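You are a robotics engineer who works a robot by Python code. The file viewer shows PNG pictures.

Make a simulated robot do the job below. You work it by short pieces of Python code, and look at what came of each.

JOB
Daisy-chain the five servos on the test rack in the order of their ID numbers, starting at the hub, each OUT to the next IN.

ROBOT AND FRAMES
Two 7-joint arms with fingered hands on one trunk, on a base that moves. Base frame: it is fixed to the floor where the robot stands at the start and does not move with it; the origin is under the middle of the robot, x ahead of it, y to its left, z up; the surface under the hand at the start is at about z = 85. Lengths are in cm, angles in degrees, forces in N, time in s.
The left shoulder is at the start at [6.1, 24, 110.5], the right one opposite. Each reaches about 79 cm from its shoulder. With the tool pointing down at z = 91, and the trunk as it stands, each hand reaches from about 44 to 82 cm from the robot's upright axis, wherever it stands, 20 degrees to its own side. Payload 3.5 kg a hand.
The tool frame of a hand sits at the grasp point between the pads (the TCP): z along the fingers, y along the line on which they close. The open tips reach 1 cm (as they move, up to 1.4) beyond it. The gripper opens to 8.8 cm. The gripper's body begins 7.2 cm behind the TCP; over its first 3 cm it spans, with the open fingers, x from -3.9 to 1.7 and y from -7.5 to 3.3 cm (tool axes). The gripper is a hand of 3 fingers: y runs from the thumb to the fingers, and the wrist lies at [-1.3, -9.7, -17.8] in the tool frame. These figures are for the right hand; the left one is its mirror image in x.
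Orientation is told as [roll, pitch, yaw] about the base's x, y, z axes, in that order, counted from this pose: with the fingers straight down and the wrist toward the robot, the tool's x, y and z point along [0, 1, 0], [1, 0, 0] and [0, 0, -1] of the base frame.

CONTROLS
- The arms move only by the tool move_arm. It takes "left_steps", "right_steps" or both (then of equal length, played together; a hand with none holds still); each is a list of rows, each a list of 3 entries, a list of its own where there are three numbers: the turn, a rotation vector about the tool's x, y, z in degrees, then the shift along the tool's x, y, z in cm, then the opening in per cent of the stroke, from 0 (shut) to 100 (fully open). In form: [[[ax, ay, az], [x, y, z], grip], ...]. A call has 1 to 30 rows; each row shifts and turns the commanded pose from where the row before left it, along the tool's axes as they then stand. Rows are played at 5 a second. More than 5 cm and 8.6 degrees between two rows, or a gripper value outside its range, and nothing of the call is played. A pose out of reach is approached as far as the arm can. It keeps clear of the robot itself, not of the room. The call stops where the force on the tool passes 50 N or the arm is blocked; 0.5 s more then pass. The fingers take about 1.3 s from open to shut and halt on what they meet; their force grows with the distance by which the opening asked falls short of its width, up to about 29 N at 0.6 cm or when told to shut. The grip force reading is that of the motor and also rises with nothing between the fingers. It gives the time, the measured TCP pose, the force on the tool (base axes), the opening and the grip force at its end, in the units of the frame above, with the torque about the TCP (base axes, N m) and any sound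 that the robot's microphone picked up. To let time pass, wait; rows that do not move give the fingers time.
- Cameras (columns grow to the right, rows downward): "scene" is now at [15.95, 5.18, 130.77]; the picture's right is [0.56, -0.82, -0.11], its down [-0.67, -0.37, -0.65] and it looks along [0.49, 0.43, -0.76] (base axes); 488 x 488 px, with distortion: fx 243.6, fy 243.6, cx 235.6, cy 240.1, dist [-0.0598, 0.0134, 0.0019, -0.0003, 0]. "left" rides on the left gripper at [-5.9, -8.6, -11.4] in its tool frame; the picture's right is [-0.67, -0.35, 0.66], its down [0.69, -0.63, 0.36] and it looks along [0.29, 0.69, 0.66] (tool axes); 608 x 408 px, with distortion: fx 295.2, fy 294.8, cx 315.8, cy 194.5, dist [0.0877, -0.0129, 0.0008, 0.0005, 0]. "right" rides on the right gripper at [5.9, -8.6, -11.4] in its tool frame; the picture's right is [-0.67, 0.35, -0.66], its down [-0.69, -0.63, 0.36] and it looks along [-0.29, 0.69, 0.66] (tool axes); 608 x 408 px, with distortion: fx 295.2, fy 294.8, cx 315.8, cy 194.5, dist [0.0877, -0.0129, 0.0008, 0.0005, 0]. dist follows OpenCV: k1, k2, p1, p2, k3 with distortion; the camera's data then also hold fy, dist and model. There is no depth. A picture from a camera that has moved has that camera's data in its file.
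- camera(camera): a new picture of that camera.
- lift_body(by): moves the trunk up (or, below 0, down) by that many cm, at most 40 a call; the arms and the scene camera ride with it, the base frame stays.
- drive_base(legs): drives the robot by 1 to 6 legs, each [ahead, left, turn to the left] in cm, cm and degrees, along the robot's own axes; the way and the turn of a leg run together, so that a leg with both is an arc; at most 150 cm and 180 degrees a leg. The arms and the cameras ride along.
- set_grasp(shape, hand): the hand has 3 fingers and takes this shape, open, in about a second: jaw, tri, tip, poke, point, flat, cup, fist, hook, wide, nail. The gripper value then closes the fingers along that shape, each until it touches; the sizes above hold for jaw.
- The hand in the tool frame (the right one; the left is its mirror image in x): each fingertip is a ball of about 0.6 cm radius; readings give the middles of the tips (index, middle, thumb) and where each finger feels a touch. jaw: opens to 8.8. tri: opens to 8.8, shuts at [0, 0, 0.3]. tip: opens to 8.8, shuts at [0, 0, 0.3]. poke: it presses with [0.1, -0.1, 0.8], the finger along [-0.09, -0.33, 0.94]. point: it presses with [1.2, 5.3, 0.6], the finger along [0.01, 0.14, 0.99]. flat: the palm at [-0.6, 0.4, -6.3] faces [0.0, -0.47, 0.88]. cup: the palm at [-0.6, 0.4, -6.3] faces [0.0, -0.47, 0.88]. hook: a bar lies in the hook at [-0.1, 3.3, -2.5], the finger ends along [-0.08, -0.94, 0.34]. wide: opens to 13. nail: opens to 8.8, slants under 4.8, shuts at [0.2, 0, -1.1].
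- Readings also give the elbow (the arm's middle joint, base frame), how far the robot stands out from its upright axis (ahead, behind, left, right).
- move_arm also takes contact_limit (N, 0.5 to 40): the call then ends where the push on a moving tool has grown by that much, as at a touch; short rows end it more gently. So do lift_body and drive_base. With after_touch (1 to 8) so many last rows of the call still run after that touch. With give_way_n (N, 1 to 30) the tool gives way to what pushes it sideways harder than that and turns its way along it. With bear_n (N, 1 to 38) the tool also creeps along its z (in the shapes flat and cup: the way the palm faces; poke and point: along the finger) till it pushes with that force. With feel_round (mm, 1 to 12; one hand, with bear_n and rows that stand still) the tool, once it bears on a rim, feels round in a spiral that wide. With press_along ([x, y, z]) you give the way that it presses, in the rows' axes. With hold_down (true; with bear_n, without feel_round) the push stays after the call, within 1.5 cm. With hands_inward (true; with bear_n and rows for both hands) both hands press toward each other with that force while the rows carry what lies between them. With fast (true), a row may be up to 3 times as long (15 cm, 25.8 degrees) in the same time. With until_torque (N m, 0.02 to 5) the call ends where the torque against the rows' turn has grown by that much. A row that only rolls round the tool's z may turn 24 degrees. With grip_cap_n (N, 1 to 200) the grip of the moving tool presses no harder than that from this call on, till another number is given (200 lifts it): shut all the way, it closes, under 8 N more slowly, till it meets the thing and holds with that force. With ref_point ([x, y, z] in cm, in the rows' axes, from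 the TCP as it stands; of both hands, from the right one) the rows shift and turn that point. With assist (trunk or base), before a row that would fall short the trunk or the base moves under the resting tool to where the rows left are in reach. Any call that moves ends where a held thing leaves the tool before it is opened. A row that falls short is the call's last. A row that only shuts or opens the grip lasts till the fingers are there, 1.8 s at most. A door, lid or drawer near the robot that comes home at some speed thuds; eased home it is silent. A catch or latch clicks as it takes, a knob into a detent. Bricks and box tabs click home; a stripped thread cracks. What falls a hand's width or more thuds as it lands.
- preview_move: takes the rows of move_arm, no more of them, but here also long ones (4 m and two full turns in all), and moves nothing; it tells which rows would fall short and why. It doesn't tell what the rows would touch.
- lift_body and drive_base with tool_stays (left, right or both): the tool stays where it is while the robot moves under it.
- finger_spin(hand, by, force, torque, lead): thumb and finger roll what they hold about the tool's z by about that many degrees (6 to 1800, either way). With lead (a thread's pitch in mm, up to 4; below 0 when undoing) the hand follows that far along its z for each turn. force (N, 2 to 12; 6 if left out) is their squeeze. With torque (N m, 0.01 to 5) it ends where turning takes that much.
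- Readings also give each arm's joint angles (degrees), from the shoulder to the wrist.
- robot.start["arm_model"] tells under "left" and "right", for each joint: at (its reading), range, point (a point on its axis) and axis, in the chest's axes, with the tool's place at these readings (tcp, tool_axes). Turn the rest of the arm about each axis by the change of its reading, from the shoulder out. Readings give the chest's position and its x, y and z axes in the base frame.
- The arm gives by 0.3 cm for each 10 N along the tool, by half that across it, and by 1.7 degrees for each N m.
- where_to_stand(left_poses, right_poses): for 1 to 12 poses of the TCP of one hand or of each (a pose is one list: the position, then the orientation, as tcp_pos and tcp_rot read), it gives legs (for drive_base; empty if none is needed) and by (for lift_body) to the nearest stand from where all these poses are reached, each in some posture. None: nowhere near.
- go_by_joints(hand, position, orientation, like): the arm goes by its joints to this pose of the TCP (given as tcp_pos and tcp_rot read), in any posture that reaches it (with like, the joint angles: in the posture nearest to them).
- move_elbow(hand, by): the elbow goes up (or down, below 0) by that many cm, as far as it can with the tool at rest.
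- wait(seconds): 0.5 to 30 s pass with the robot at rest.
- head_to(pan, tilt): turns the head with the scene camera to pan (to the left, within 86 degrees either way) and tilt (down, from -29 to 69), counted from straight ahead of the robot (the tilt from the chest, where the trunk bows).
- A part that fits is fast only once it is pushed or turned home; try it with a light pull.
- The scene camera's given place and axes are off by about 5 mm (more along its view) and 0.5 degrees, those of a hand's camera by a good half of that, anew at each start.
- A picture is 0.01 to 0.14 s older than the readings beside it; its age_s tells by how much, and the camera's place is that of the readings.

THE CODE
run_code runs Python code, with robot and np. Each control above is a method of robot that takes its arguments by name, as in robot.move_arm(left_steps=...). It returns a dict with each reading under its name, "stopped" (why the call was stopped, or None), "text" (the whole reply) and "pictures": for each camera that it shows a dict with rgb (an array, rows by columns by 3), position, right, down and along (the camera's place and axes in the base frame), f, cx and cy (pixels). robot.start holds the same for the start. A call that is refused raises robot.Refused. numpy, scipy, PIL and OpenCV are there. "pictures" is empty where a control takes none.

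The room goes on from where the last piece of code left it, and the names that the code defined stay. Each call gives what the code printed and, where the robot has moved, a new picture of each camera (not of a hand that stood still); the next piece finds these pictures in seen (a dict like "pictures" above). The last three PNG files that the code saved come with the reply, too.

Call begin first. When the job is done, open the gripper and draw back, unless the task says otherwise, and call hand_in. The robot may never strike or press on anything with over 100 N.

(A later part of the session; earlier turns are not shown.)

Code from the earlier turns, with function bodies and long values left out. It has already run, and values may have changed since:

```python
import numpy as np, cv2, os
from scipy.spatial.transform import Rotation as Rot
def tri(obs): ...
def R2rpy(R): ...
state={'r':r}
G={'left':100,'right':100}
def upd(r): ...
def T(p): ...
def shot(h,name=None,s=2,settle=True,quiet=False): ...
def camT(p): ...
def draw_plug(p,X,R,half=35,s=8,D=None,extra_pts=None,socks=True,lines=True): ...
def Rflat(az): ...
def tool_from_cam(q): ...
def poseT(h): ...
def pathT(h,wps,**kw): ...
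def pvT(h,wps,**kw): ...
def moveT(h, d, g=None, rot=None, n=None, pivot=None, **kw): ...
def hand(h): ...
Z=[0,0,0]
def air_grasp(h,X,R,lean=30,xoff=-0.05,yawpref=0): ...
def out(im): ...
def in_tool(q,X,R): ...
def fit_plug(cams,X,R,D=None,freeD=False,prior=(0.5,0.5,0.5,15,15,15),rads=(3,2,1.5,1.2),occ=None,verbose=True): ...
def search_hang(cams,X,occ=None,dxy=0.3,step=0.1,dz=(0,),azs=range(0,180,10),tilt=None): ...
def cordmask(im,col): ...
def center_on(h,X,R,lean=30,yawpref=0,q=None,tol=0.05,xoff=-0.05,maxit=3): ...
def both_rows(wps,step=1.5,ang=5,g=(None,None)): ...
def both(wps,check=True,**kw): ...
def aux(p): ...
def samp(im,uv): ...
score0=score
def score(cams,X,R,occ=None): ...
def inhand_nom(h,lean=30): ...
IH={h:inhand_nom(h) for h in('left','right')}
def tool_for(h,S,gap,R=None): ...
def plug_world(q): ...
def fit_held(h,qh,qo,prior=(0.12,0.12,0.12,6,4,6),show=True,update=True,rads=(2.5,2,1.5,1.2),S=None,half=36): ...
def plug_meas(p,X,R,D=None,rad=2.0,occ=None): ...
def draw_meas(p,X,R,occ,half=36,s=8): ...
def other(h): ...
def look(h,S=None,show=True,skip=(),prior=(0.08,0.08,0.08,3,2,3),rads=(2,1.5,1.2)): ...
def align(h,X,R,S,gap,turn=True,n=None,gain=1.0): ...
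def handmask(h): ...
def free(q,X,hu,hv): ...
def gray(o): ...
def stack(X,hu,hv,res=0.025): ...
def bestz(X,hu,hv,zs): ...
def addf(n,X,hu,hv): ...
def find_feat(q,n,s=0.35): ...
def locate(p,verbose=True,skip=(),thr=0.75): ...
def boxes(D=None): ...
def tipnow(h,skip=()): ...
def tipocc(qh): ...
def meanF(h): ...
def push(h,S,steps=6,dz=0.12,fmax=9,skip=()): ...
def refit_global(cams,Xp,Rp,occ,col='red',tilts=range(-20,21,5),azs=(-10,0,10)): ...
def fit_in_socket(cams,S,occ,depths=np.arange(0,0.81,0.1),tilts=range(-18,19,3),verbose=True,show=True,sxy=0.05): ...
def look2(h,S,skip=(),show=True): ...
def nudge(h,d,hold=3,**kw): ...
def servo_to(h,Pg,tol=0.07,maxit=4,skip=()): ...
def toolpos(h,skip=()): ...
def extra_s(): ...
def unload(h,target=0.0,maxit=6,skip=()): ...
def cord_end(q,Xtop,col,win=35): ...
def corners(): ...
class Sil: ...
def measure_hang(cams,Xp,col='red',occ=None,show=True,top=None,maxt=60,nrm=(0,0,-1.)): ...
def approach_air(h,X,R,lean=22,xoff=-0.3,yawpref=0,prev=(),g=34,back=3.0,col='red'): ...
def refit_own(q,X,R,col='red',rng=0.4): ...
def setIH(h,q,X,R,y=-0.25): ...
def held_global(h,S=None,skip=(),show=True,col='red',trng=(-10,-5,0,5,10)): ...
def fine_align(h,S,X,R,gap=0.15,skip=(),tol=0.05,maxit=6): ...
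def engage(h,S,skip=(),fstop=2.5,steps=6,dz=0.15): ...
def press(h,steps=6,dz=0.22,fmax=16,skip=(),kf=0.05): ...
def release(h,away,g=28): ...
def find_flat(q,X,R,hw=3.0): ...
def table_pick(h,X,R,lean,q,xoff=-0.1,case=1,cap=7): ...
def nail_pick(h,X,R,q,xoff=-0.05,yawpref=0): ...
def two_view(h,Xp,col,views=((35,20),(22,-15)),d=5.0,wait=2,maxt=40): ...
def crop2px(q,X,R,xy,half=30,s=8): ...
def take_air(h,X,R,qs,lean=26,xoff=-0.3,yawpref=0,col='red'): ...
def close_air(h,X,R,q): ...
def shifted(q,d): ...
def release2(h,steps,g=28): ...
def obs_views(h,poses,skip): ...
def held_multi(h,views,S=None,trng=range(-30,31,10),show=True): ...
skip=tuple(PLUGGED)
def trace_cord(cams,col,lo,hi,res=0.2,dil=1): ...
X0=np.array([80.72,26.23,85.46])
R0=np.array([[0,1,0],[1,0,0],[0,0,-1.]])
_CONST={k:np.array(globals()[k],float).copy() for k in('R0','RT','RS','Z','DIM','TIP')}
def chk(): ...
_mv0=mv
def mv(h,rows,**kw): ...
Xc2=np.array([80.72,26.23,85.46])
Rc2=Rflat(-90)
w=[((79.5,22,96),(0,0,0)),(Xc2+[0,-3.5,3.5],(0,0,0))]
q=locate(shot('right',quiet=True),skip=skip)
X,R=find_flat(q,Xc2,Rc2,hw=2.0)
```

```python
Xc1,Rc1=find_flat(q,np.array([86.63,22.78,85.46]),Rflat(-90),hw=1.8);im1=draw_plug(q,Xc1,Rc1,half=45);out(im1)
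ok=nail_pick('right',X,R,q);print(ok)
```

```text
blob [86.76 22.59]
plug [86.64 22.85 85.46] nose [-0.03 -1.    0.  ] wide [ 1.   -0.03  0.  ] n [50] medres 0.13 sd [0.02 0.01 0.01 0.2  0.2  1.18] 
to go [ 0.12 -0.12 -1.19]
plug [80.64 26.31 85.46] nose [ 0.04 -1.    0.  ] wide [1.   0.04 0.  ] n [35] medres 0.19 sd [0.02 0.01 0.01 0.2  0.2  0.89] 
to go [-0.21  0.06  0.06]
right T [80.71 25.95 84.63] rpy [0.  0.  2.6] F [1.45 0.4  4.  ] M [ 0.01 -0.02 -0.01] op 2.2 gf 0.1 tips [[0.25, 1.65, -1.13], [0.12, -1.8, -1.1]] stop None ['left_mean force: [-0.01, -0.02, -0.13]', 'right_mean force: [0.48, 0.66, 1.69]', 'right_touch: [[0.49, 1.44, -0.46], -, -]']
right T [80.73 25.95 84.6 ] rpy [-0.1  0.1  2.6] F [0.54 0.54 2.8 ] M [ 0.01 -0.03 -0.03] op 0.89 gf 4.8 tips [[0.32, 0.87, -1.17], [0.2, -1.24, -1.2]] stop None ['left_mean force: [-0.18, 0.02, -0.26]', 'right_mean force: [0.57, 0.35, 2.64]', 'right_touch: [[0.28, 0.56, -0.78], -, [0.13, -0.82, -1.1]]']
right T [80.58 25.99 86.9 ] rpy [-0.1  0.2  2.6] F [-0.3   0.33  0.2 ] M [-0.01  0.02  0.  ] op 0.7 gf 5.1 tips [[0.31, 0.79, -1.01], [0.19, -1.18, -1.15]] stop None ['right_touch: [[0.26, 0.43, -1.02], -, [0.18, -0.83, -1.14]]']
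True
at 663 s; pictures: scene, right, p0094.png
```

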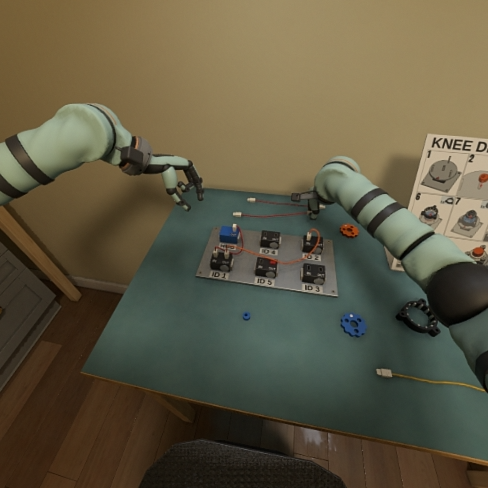

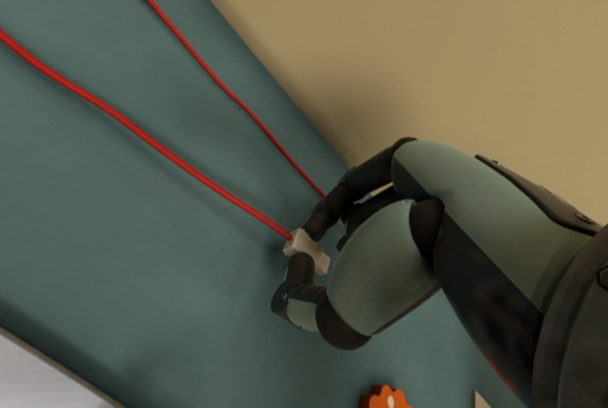

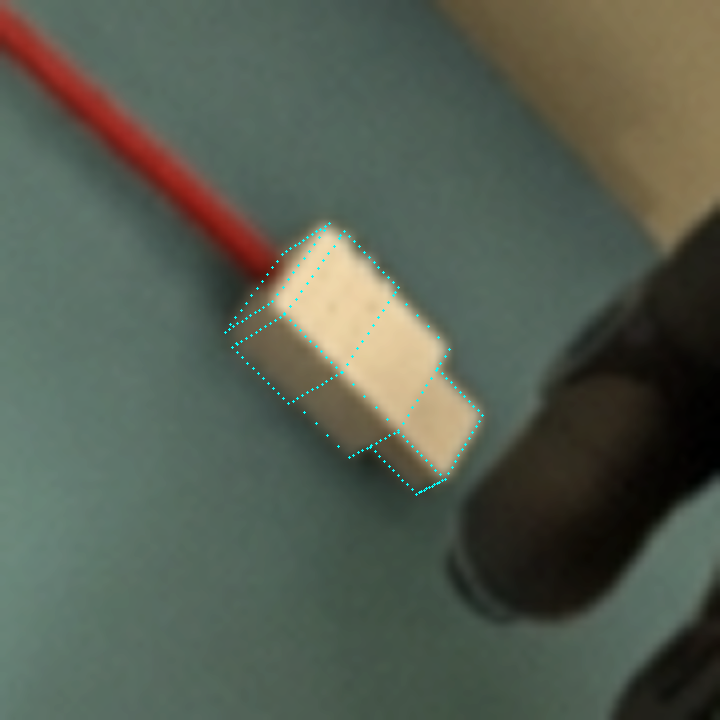

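```python
pathT('left',[((58,54,103),(-25,0,-20))],step=2.5,ang=6,quiet=True,g=34)
w=[((80,28,92),(5,0,2)),((79,33,99),(15,0,0)),((78,39,104.5),(15,0,0)),((76,40,110),(15,0,0)),((73,39,115),(15,0,0)),((61,35,116),(15,0,0))];print(pvT('right',w))
r=pathT('right',w,step=1.2,ang=4,quiet=True);hand('right');upd(robot.wait(seconds=5))
```

```text
['every row is in reach']
right T [ 60.76  35.   115.94] rpy [14.7 -0.3  0.2] F [ 0.33  0.3  -0.4 ] M [-0.   -0.01  0.04] op 0.67 gf 5.0 tips [[0.33, 0.78, -1.03], [0.22, -1.29, -1.14]] stop None ['right_touch: [[0.32, 0.24, -1.06], -, [0.15, -0.86, -1.05]]']
at 678 s; pictures: scene, right, left
```

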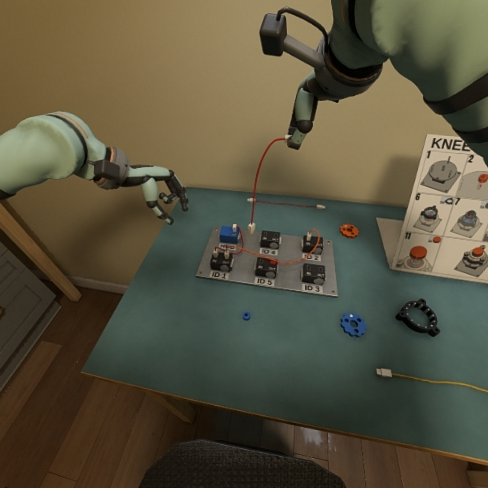

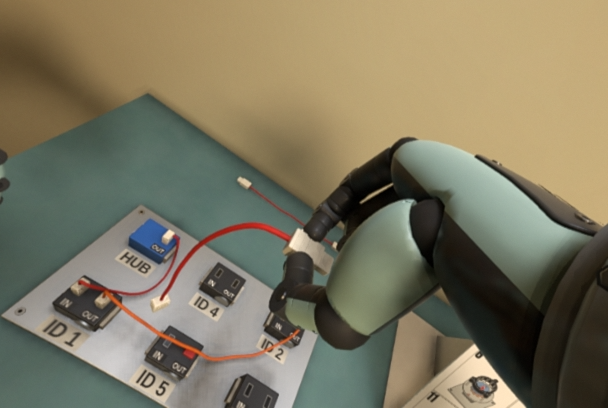

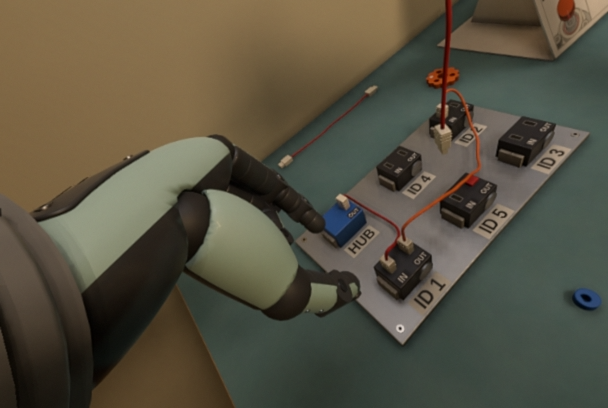

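```python
def tri3(us,ul,ur):
    ps=shot('scene',quiet=True);pr=locate(shot('right',settle=False,quiet=True),False,skip=skip);pl=locate(shot('left',settle=False,quiet=True),False,skip=skip)
    X,e=tri([(p,u) for p,u in((ps,us),(pl,ul),(pr,ur)) if u is not None]);print(T(X),e);return T(X)
Xp=tri3((252,229),(441,137),(160,304))
X,R,qs=two_view('left',Xp,'red',views=((35,20),(24,-12)))
```

```text
[60.22 40.55 99.02] [array([ 1.6, -0.2]), array([0.9, 1. ]), array([-3. , -2.1])]
located 304 12 rms 0.04 d [-0.03 -0.01 -0.02] [-0.04  0.02  0.03]
holder [ 60.87  34.88 116.04]
located 305 15 rms 0.04 d [-0.04 -0.04  0.03] [0.03 0.05 0.01]
holder [ 60.87  34.86 116.04]
cord end [60.59 40.01 99.47] [array([1.1, 2.2]), array([-0.3, -2.5])]
scores [15.39 15.36 14.32 14.07 13.55 13.49]
plug [60.65 39.98 98.58] nose [ 0.03  0.02 -1.  ] wide [-0.85  0.52 -0.01] n [52, 17] medres 0.22 sd [0.02 0.02 0.02 0.68 0.65 0.88] 
az 148.5 tilt 2.2 sil [0.95, 0.68]
at 688 s; pictures: scene, left, p0096.png
```

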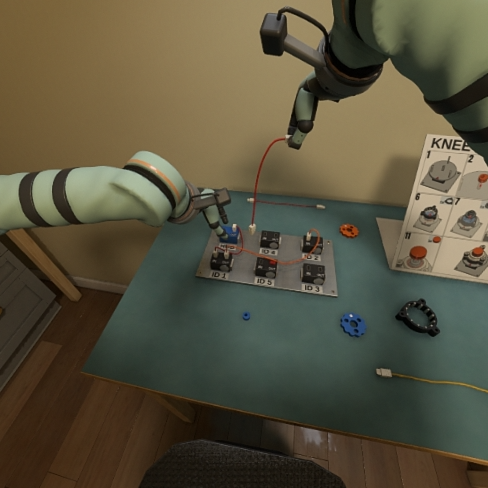

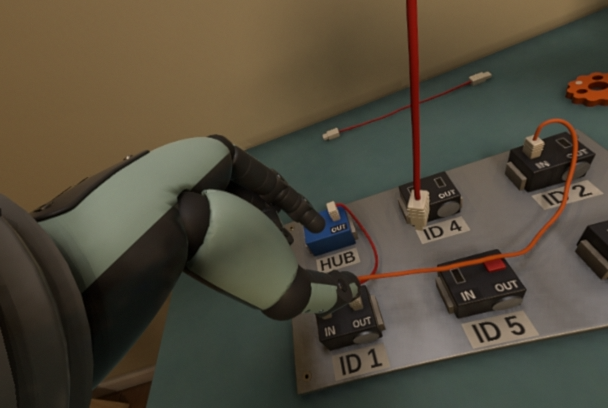

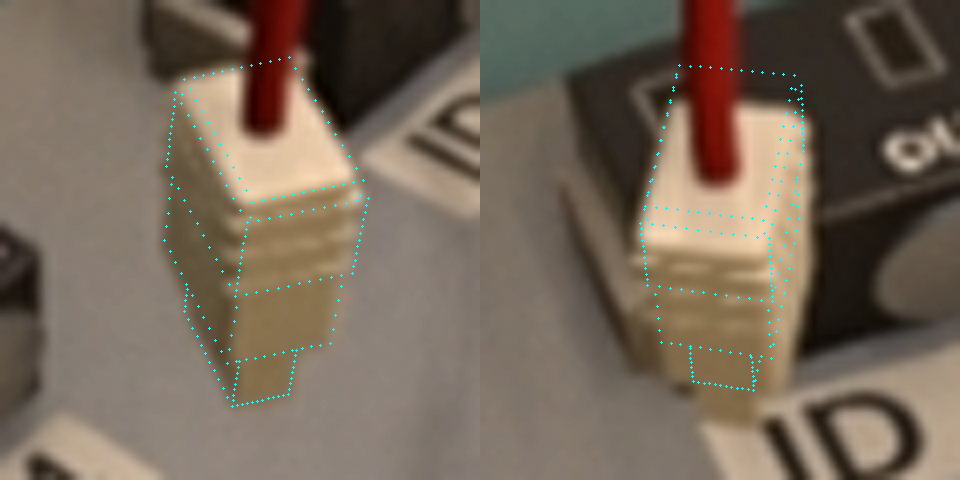

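```python
def watch(h,X,col,n=8):
    E=[]
    for k in range(n):
        q=locate(shot(h,quiet=True),False,skip=skip);E.append(cord_end(q,X+[0,0,0.8],col))
    print(np.round([e for e in E if e is not None],1).tolist());return q
q2=watch('left',X,'red')
```

```text
[[417.3, 197.1], [417.3, 196.9], [417.3, 196.9], [417.3, 197.1], [417.3, 197.1], [417.1, 197.2], [417.1, 197.2], [416.9, 197.3]]
at 692 s; pictures: scene
```

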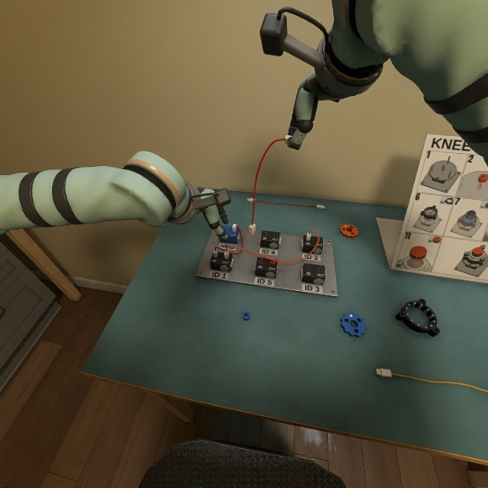

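```python
Pg,Qg,ap=air_grasp('left',X,R,lean=26,xoff=-0.3,yawpref=0);w=[(Pg-ap*4,Qg)];print(R2rpy(Qg),pvT('left',w))
pathT('left',w,step=1.2,ang=4,quiet=True);upd(robot.wait(seconds=2));q3=locate(shot('left',quiet=True),skip=skip);print(poseT('right')[0])
X,R=measure_hang([q2,q3],X,col='red',maxt=24)
```

```text
[-23.98  -0.82 -31.49] ['every row is in reach']
located 314 15 rms 0.03 d [ 0.01 -0.07 -0.08] [-0.04  0.04 -0.06]
[ 60.87  34.86 116.04]
cord end [60.64 39.97 99.28] [array([ 0.4, -2. ]), array([0.9, 1.9])]
scores [15.   14.9  14.63 14.22 13.65 12.61]
plug [60.62 40.01 98.53] nose [ 0.02  0.03 -1.  ] wide [-0.86  0.51  0.  ] n [25, 49] medres 0.15 sd [0.01 0.01 0.03 0.46 0.46 0.79] 
az 149.7 tilt 2.2 sil [0.72, 0.76]
at 697 s; pictures: scene, left, p0097.png
```

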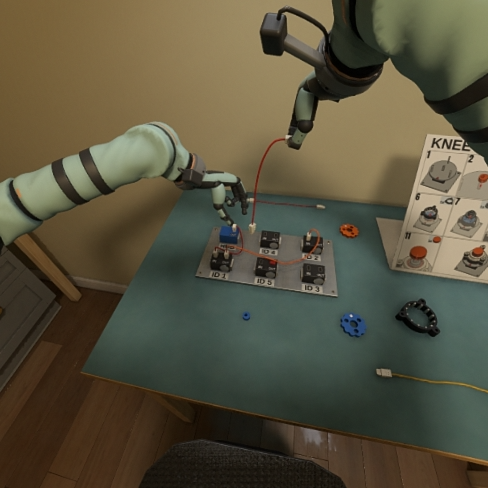

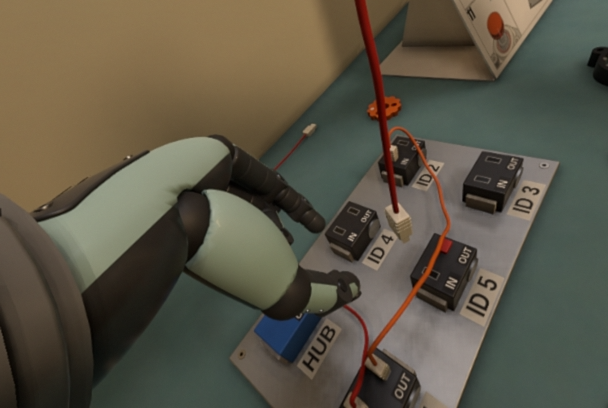

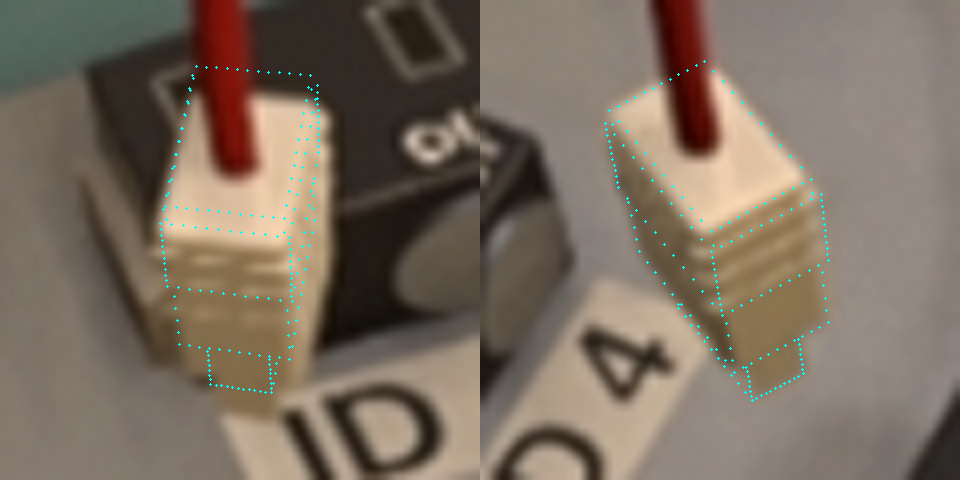

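```python
def pair_fit(h,X,R,col='red',show=True):
    a=shot(h,quiet=True);b=shot(other(h),settle=False,quiet=True);qh=locate(a,False,skip=skip);qo=locate(b,False,skip=skip);cams=[qh,qo];oc=[tipocc(qh),tipocc(qh)]
    d=X-camT(qh);d/=np.linalg.norm(d);res=[]
    for t in np.arange(-0.6,0.61,0.15):
        X2,R2,_=fit_plug(cams,X+d*t,R,prior=(0.15,0.15,0.15,3,3,4),occ=oc,rads=(2,1.5,1.2),verbose=False);res.append((score0(cams,X2,R2,oc[0]),X2,R2))
    res.sort(key=lambda t:-t[0]);print(qh['nobs'],qo['nobs'],[(round(s,2),np.round(x,2).tolist()) for s,x,_ in res[:4]])
    _,X,R=res[0]
    if show: out(np.hstack([draw_plug(qh,X,R,half=30),draw_plug(qo,X,R,half=20,s=12)]))
    return X,R,qh,qo
X,R,qh,qo=pair_fit('left',X,R)
```

```text
15 14 [(np.float64(6.5), [60.48, 40.2, 98.87]), (np.float64(6.49), [60.48, 40.2, 98.87]), (np.float64(6.49), [60.48, 40.21, 98.88]), (np.float64(6.48), [60.48, 40.21, 98.89])]
at 698 s; pictures: scene, p0098.png
```

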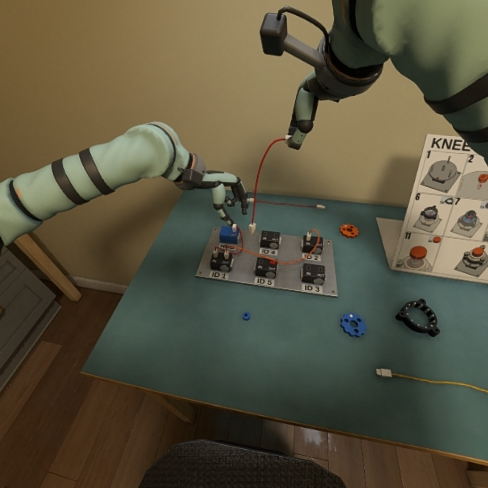

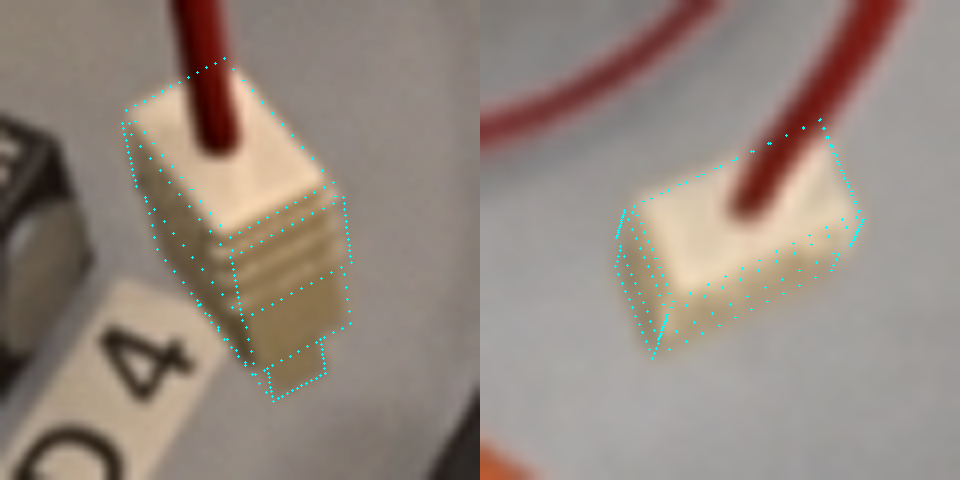

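```python
def center2(h,X,R,qh,lean=26,xoff=-0.3,yawpref=0,col='red',maxit=3):
    for it in range(maxit):
        Pg,Qg,ap=air_grasp(h,X,R,lean=lean,yawpref=yawpref,xoff=xoff)
        Pc,Qc=tool_from_cam(qh);d=Pg-Pc;rv=np.degrees(Rot.from_matrix(Qg@Qc.T).as_rotvec());print('to go',d,rv)
        if it and np.linalg.norm(d)<0.1: break
        moveT(h,d,n=max(2,int(np.linalg.norm(d)/0.8)+1,int(np.linalg.norm(rv)/5)+1),rot=rv if it==0 else None)
        upd(robot.wait(seconds=1));X,R,qh,qo=pair_fit(h,X,R,col,show=False)
    print('in tool',in_tool(qh,X,R)[0],'az',np.degrees(np.arctan2(R[1,1],R[0,1])))
    out(np.hstack([draw_plug(qh,X,R,half=30),draw_plug(qo,X,R,half=20,s=12)]));return X,R,qh
X,R,qh=center2('left',X,R,qh)
```

```text
to go [-2.33 -3.17  0.01] [-0.65 -0.2   0.95]
12 11 [(np.float64(4.16), [60.49, 40.08, 98.64]), (np.float64(4.08), [60.51, 40.07, 98.61]), (np.float64(3.9), [60.7, 39.99, 98.28]), (np.float64(3.89), [60.5, 40.1, 98.65])]
to go [ 0.13 -0.09 -0.2 ] [2.1  0.25 2.74]
11 11 [(np.float64(7.34), [60.11, 40.16, 99.18]), (np.float64(7.25), [60.12, 40.16, 99.16]), (np.float64(6.5), [60.22, 40.13, 99.02]), (np.float64(4.82), [60.44, 40.03, 98.65])]
to go [-0.3   0.1   0.52] [-0.62  1.63 -1.44]
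11 11 [(np.float64(7.1), [60.14, 40.16, 99.25]), (np.float64(7.08), [60.16, 40.15, 99.19]), (np.float64(7.05), [60.16, 40.15, 99.17]), (np.float64(7.01), [60.17, 40.15, 99.15])]
in tool [ 0.01 -0.08  0.57] az 146.54035320531247
at 705 s; pictures: scene, left, p0099.png
```

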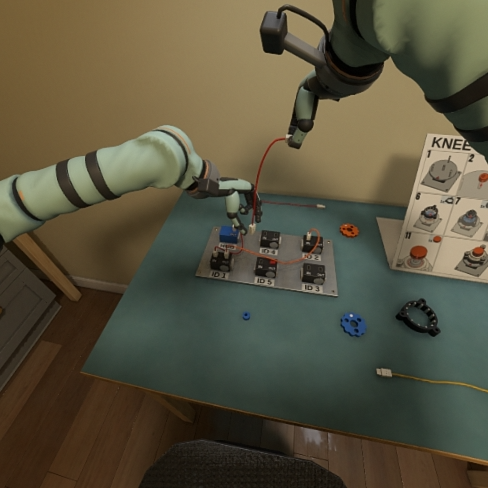

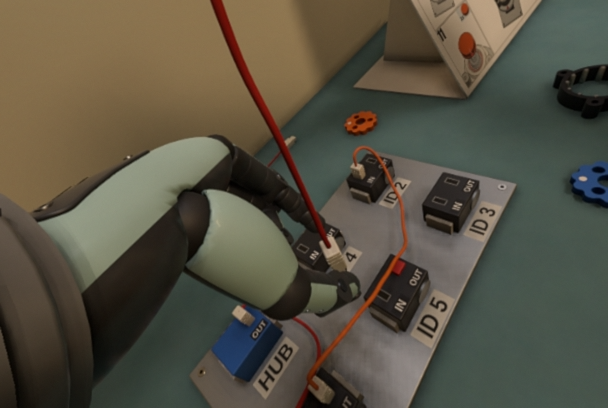

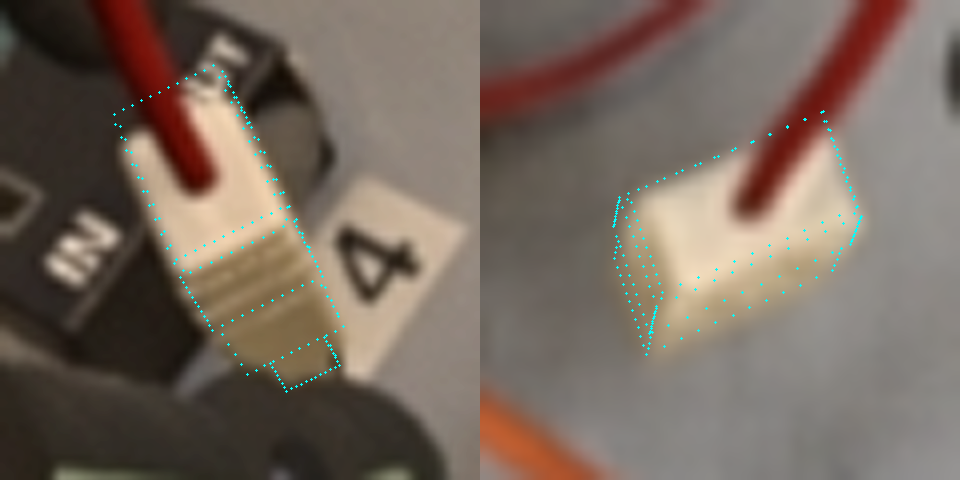

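```python
def pair_fit(h,X,R,col='red',show=True,ends=None):
    a=shot(h,quiet=True);b=shot(other(h),settle=False,quiet=True);qh=locate(a,False,skip=skip);qo=locate(b,False,skip=skip);cams=[qh,qo];oc=tipocc(qh)
    top=X-R[:,0]*0.82;es=[cord_end(q,top,col,win=16) for q in cams] if ends is None else ends
    if any(e is None for e in es): print('no cord end',es);t=top
    else:
        Xt,e=tri(list(zip(cams,es)));t=T(Xt);print('cord end',t,e,es)
    X1=t+R[:,0]*0.86
    X2,R2,_=fit_plug(cams,X1,R,prior=(0.05,0.05,0.05,3,3,4),occ=oc,rads=(1.5,1.2),verbose=False);print('anchor',X1,'fit',X2,'score %.1f'%score0(cams,X2,R2,oc))
    if show: out(np.hstack([draw_plug(qh,X2,R2,half=30),draw_plug(qo,X2,R2,half=30)]))
    return X2,R2,qh,qo
X,R,qh,qo=pair_fit('left',X,R);print(in_tool(qh,X,R)[0])
```

```text
cord end [60.4  40.15 99.83] [array([-0.2,  0. ]), array([-0. ,  0.2])] [array([325.53, 243.33]), array([163., 299.])]
anchor [60.42 40.14 98.97] fit [60.39 40.15 98.99] score 6.7
[0.23 0.14 0.76]
at 707 s; pictures: scene, p0100.png
```

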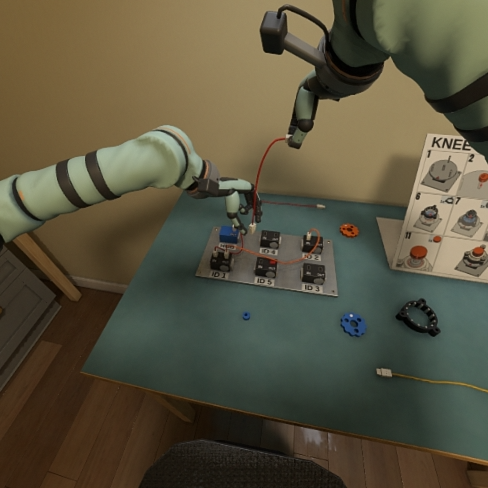

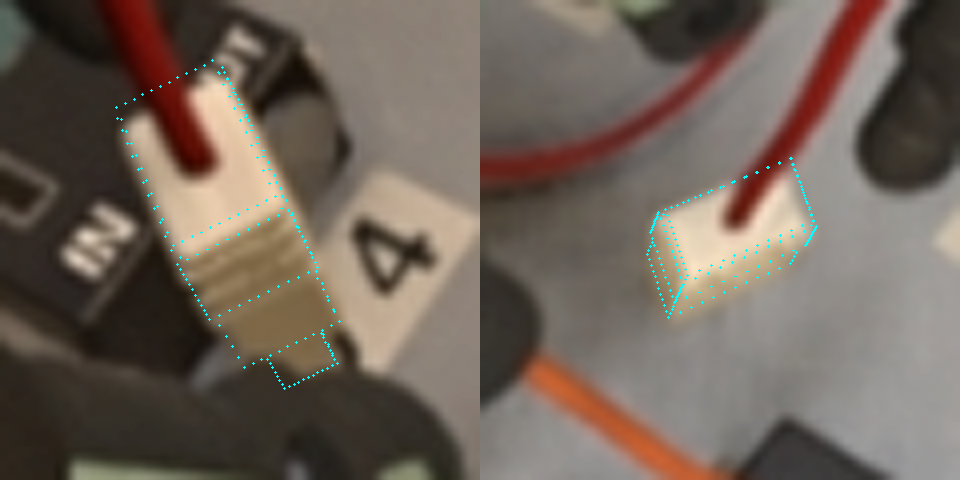

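```python
Pg,Qg,ap=air_grasp('left',X,R,lean=26,xoff=-0.3);d=Pg-tool_from_cam(qh)[0];print(d);moveT('left',d,n=2)
X,R,qh,qo=pair_fit('left',X,R,show=False);print(in_tool(qh,X,R)[0])
q=close_air('left',X,R,qh)
```

```text
[ 0.16 -0.07 -0.19]
cord end [60.37 40.16 99.82] [array([-0.1,  0. ]), array([-0.,  0.])] [array([325.53, 242.33]), array([162.5, 299.5])]
anchor [60.36 40.18 98.96] fit [60.36 40.17 98.91] score 7.5
[0.13 0.03 0.63]
left T [60.4  40.44 99.49] rpy [-24.7  -1.1 -31. ] F [ 0.5   0.45 -0.3 ] M [-0.06 -0.01 -0.02] op 0.67 gf 7.0 tips [[-0.25, 0.76, 0.41], [0.03, -1.36, 0.22]] stop None ['left_mean force: [0.01, 0.03, -0.08]', 'left_touch: [[-0.06, 0.35, 0.44], -, [-0.08, -0.84, 0.24]]', 'right_mean force: [-0.16, 0.07, 0.04]', 'right_touch: [[0.25, 0.41, -0.99], -, [0.17, -0.81, -1.12]]']
touch gap 1.19 y -0.245
at 711 s; pictures: scene, left, p0101.png
```

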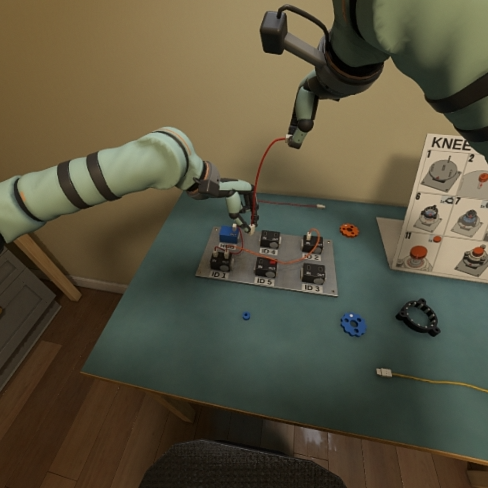

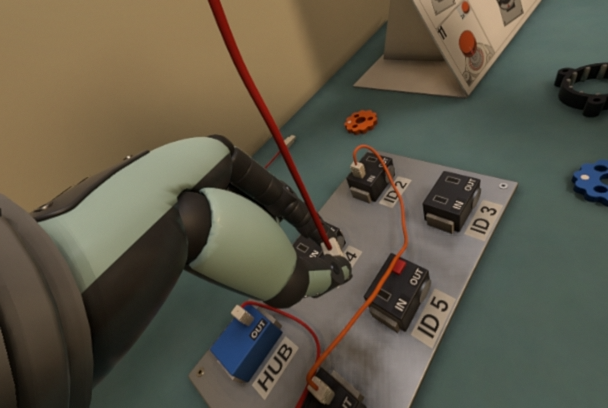

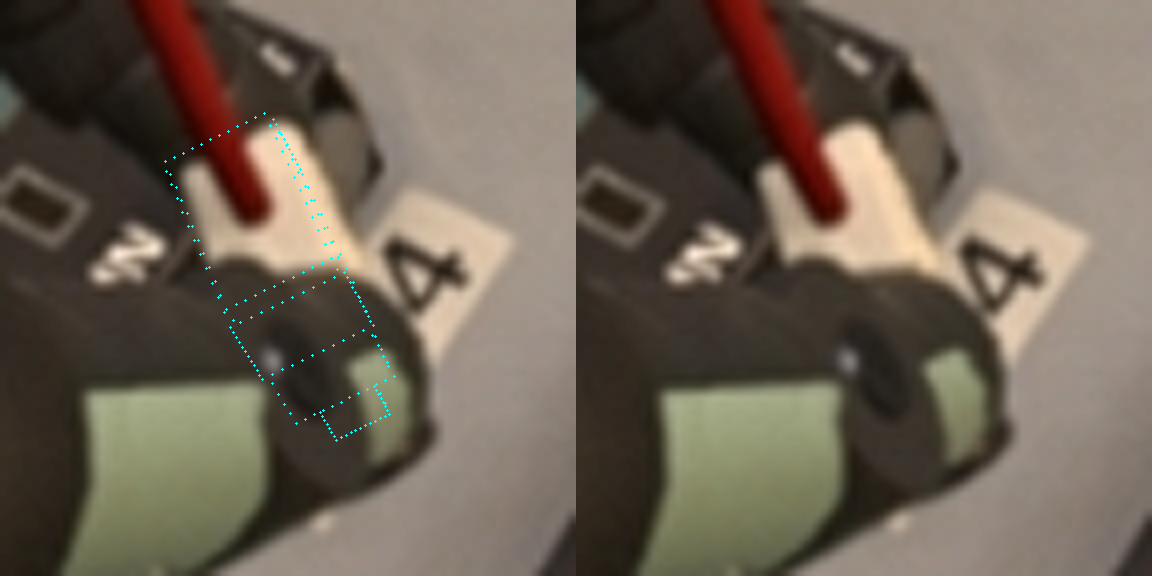

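```python
WS=[(((60.4,43,101.5),(-24,0,-22)),((60.7,33.5,113),(18,0,0))),
    (((60.3,46,107),(-18,0,-10)),((60.5,33,107),(25,0,0))),
    (((60.2,45,112),(-7,0,0)),((60.3,33.5,103.5),(34,0,0))),
    (((60,43,115),(0,0,0)),((60,34.5,101.5),(42,0,0)))]
r=both(WS,step=1.0,ang=4)
a=shot('scene',quiet=True);out(cv2.resize(a['rgb'][60:330,130:400],None,fx=3,fy=3))
```

```text
left [ 60.06  42.73 115.18] [ 0.  -0.2  0.5] op 0.58 gf 7.2 elbow [ 39.9   70.14 127.44] [[-0.14, 0.39, 0.37], None, [-0.12, -0.86, 0.32]]
right [ 59.98  34.57 101.53] [42.4  0.   0. ] op 0.69 gf 4.6 elbow [40.23  1.07 96.08] [[0.3, 0.37, -1.08], None, [0.24, -0.79, -1.13]]
at 716 s; pictures: scene, right, left, p0102.png
```

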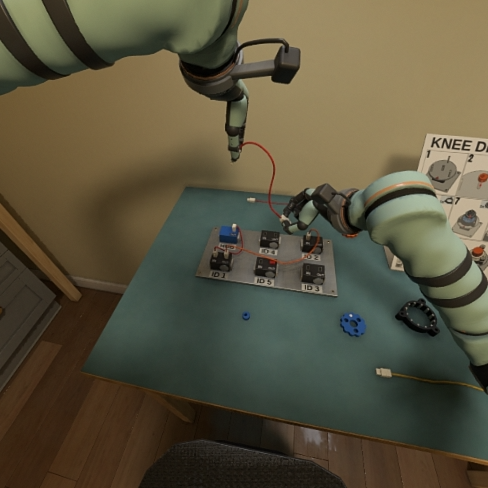

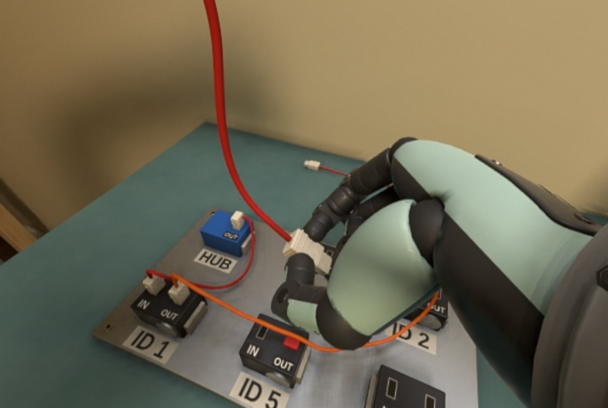

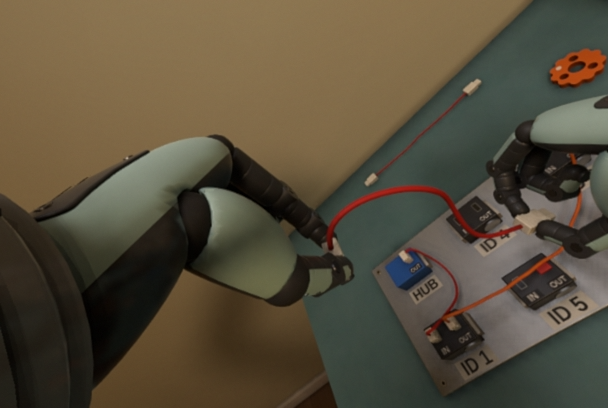

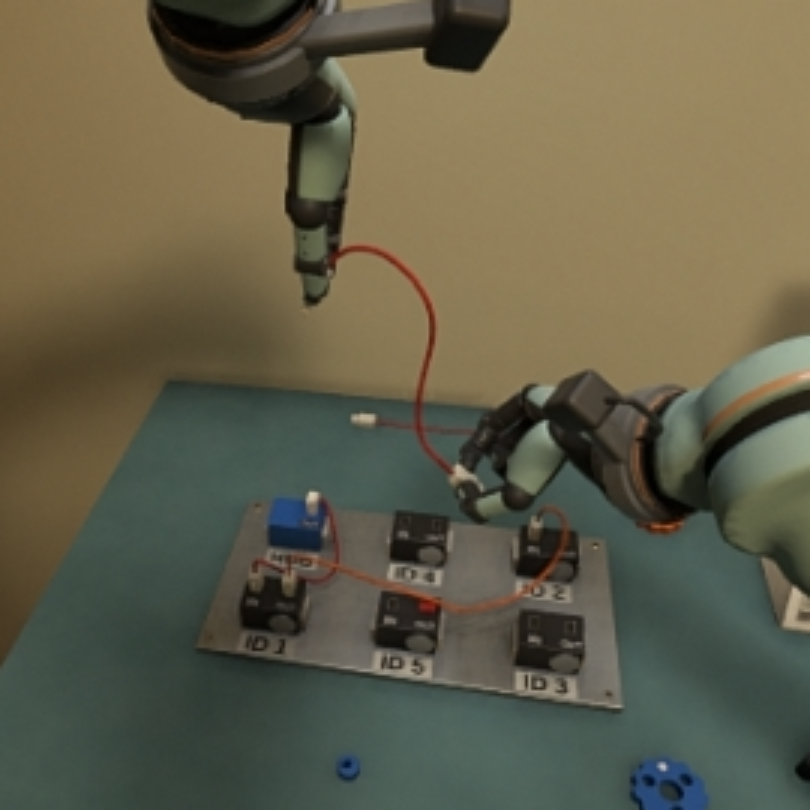

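```python
moveT('left',[0,0,0.8],n=3)
mv('right',[[Z,Z,45]]*3)
pathT('right',[((59.5,26,103),(30,0,10))],step=2,ang=5,quiet=True)
upd(robot.set_grasp(shape='tip',hand='right'));G['right']=100
mv('right',[[Z,Z,34]]*2);upd(robot.wait(seconds=5));hand('right');hand('left');print(T(state['r']['right_elbow']))
qh=locate(shot('left',quiet=True),False,skip=skip);ps=shot('scene',quiet=True);Xw,Rw=plug_world(qh)
out(np.hstack([draw_plug(qh,Xw,Rw,half=36),draw_plug(ps,Xw,Rw,half=24,s=12)]))
```

```text
right T [ 59.52  26.06 102.87] rpy [29.8  0.   9.9] F [-0.2  -0.24 -0.4 ] M [0.01 0.03 0.02] op 2.93 gf 0.1 tips [[-0.01, 1.99, 0.34], [0.04, -2.22, 0.29]] stop None ['left_mean force: [-0.09, -0.05, -0.07]', 'left_touch: [[-0.16, 0.45, 0.38], -, [-0.09, -0.85, 0.28]]', 'right_mean force: [-0.05, -0.18, -0.08]']
left T [ 60.2   42.77 115.97] rpy [ 0.  -0.2  0.5] F [ 0.17 -0.39  0.2 ] M [ 0.03  0.03 -0.02] op 0.55 gf 6.9 tips [[-0.19, 0.69, 0.38], [-0.13, -1.17, 0.22]] stop None ['left_mean force: [-0.09, -0.05, -0.07]', 'left_touch: [[-0.16, 0.45, 0.38], -, [-0.09, -0.85, 0.28]]', 'right_mean force: [-0.05, -0.18, -0.08]']
[ 39.55  -4.75 100.44]
at 731 s; pictures: scene, right, left, p0103.png
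```

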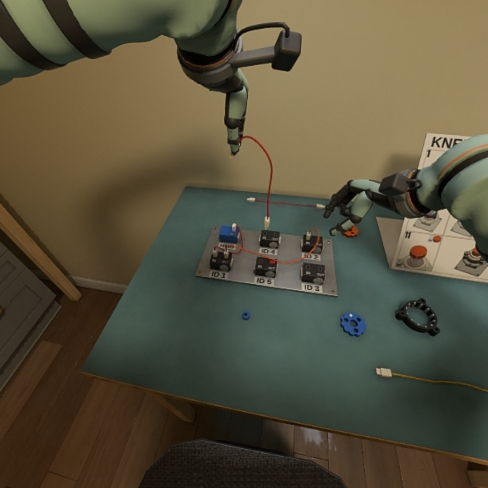

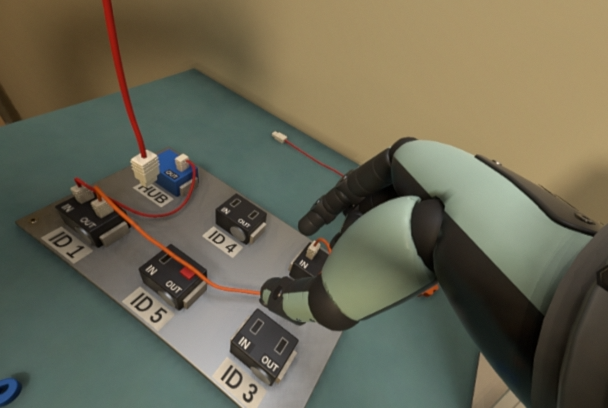

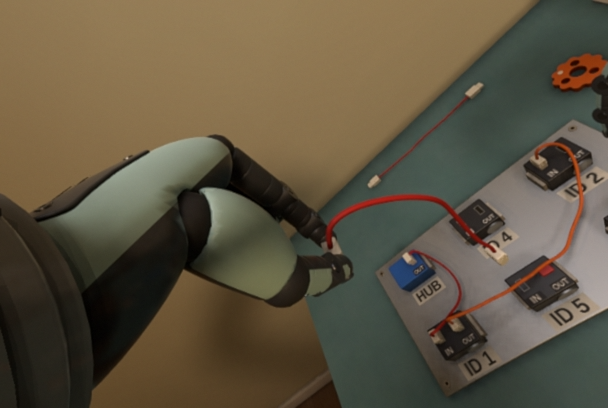

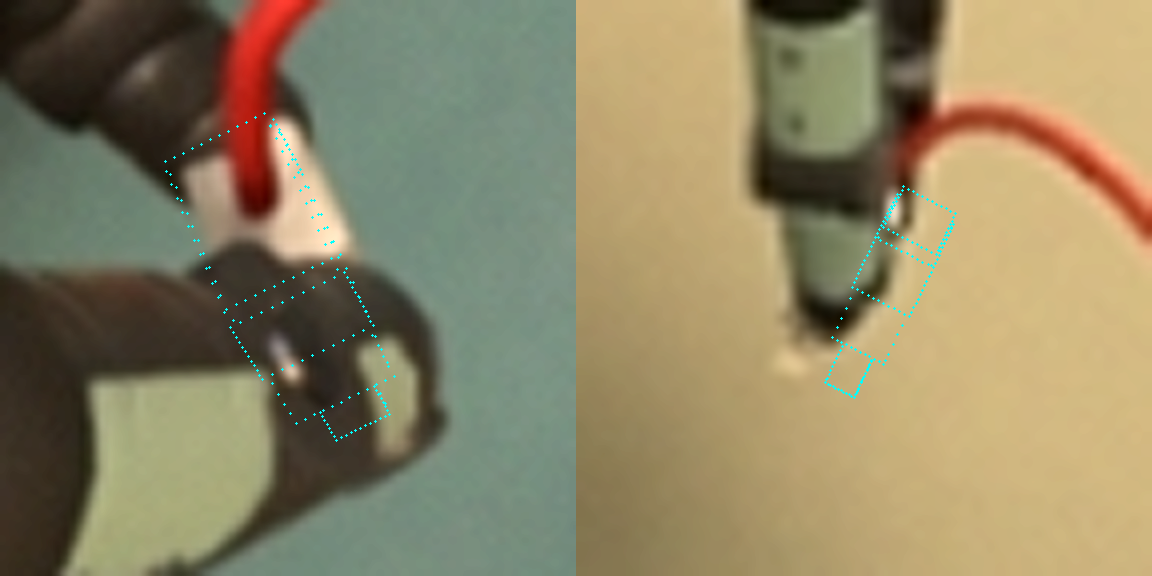

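```python
Xp=tri3((267,221),(498,256),(144,168))
def near_pair(h,Xp,col,ro=30,ya=10,d=5):
    s=1 if h=='right' else -1;w=[(Xp+Rflat(s*ya)@[0,-s*d,0],(s*ro,0,s*ya))];t=pvT(h,w)
    if 'every row' not in t[0]: print(t);return None
    pathT(h,w,step=1.5,ang=5,quiet=True,g=34);upd(robot.wait(seconds=2))
    a=shot(h,quiet=True);b=shot(other(h),settle=False,quiet=True);qs=[locate(a,skip=skip),locate(b,skip=skip)]
    X,R=measure_hang(qs,Xp,col=col,maxt=40);return X,R,qs
X,R,qs=near_pair('right',Xp,'red')
```

```text
[ 59.97  37.54 101.06] [array([1.9, 1.9]), array([-3.9,  0.1]), array([-1.8, -4.4])]
located 334 13 rms 0.05 d [ 0.06  0.02 -0.06] [ 0.02 -0.02  0.04]
located 335 10 rms 0.04 d [-0.02  0.03 -0.05] [-0.01  0.03  0.07]
cord end [ 59.99  37.58 101.79] [array([ 0.5, -0.2]), array([0.1, 0.3])]
scores [13.92 13.66 13.57 13.26 11.86 11.61]
plug [ 59.99  37.64 100.93] nose [-0.02  0.06 -1.  ] wide [ 0.99  0.12 -0.01] n [41, 22] medres 0.16 sd [0.02 0.02 0.04 0.65 0.48 0.94] 
az 6.9 tilt 3.6 sil [0.76, 0.59]
at 735 s; pictures: scene, right, p0104.png
```

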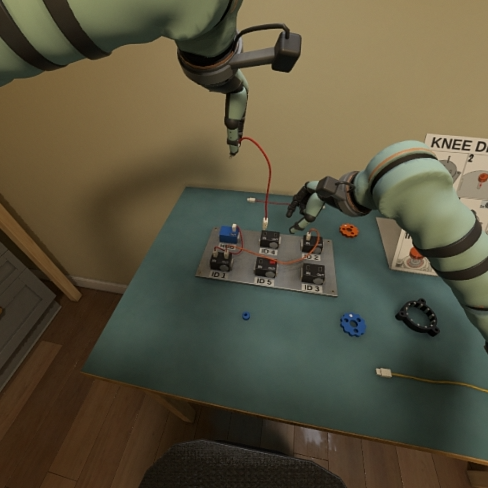

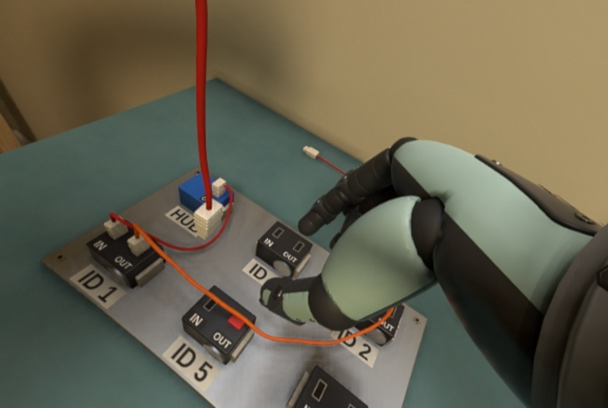

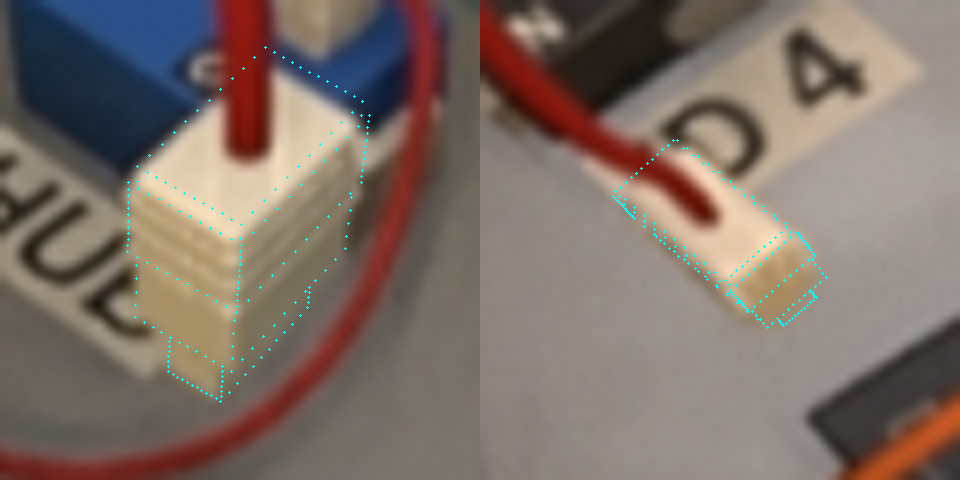

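```python
X,R,qh=center2('right',X,R,qs[0],lean=26,xoff=-0.3)
```

```text
to go [-1.    4.73  0.4 ] [-0.47  0.6  -2.94]
cord end [ 60.04  37.59 101.67] [array([0.3, 0. ]), array([-0.1,  0.2])] [array([295.38, 248.25]), array([491.17, 253.17])]
anchor [ 60.03  37.64 100.81] fit [ 60.05  37.65 100.83] score 7.1
to go [ 0.08  0.09 -0.19] [ 1.31 -0.22 -1.71]
cord end [ 60.07  37.59 101.59] [array([0.3, 0. ]), array([-0.1,  0.2])] [array([295.53, 247.18]), array([491.17, 253.17])]
anchor [ 60.06  37.66 100.73] fit [ 60.08  37.66 100.77] score 6.8
to go [0.02 0.09 0.03] [ 1.84 -0.02 -0.62]
in tool [-0.03  0.03  0.61] az 6.4476847073983174
at 741 s; pictures: scene, right, p0105.png
```

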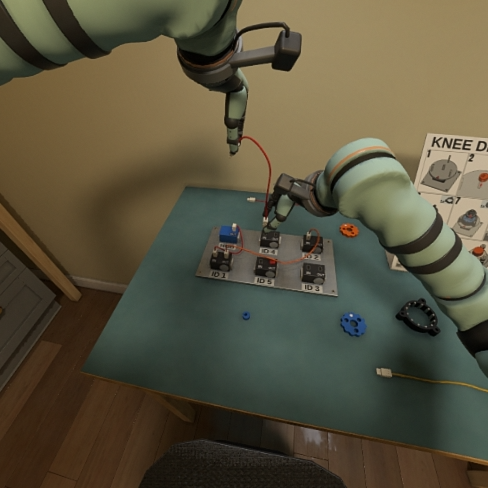

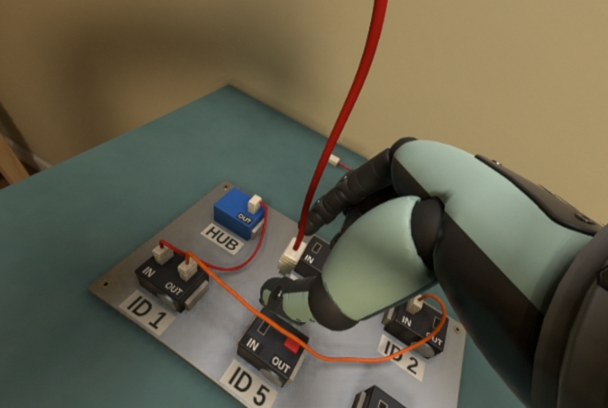

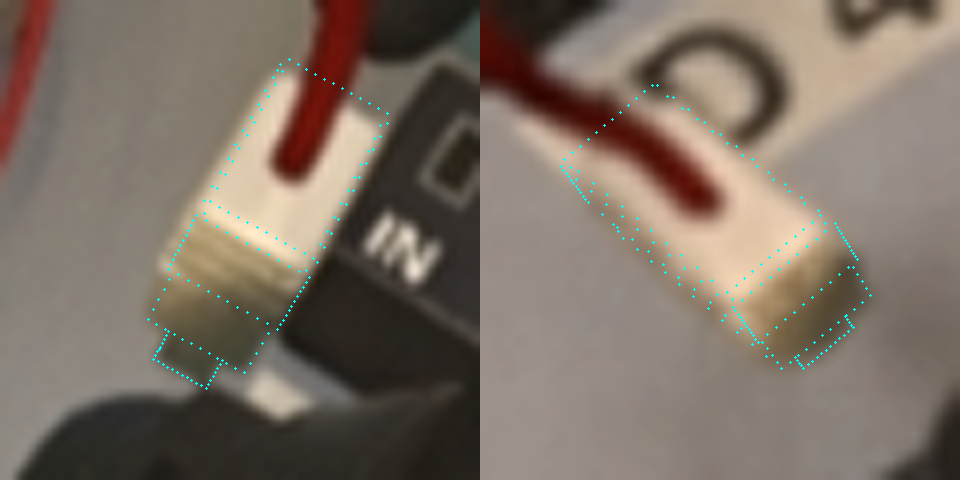

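```python
moveT('right',[0,0.12,0.06],n=2)
X,R,qh,qo=pair_fit('right',X,R,show=False);print(in_tool(qh,X,R)[0])
q=close_air('right',X,R,qh);print(IH)
```

```text
cord end [ 60.09  37.59 101.55] [array([0.2, 0. ]), array([-0.1,  0.1])] [array([299.65, 247.94]), array([491.17, 253.17])]
anchor [ 60.07  37.67 100.69] fit [ 60.09  37.67 100.73] score 6.5
[-0.23  0.14  0.58]
right T [ 59.95  37.51 101.29] rpy [29.7  0.7  7.1] F [ 0.36 -0.46 -0.1 ] M [-0.   -0.03  0.02] op 0.39 gf 6.5 tips [[0.15, 1.0, 0.43], [0.02, -0.96, 0.27]] stop None ['left_mean force: [-0.09, -0.06, -0.23]', 'left_touch: [[-0.19, 0.39, 0.29], -, [-0.16, -0.79, 0.31]]', 'right_mean force: [0.03, 0.01, 0.01]', 'right_touch: [[0.08, 0.58, 0.33], -, [0.03, -0.53, 0.26]]']
touch gap 1.1099999999999999 y 0.024999999999999967
{'left': (array([ 0.13, -0.24,  0.63]), array([[ 0.42, -0.04, -0.91],
       [ 0.01,  1.  , -0.05],
       [ 0.91,  0.01,  0.42]])), 'right': (array([-0.23,  0.02,  0.58]), array([[-0.41, -0.01, -0.91],
       [ 0.  ,  1.  , -0.01],
       [ 0.91, -0.01, -0.41]]))}
at 744 s; pictures: scene, right, p0106.png
```

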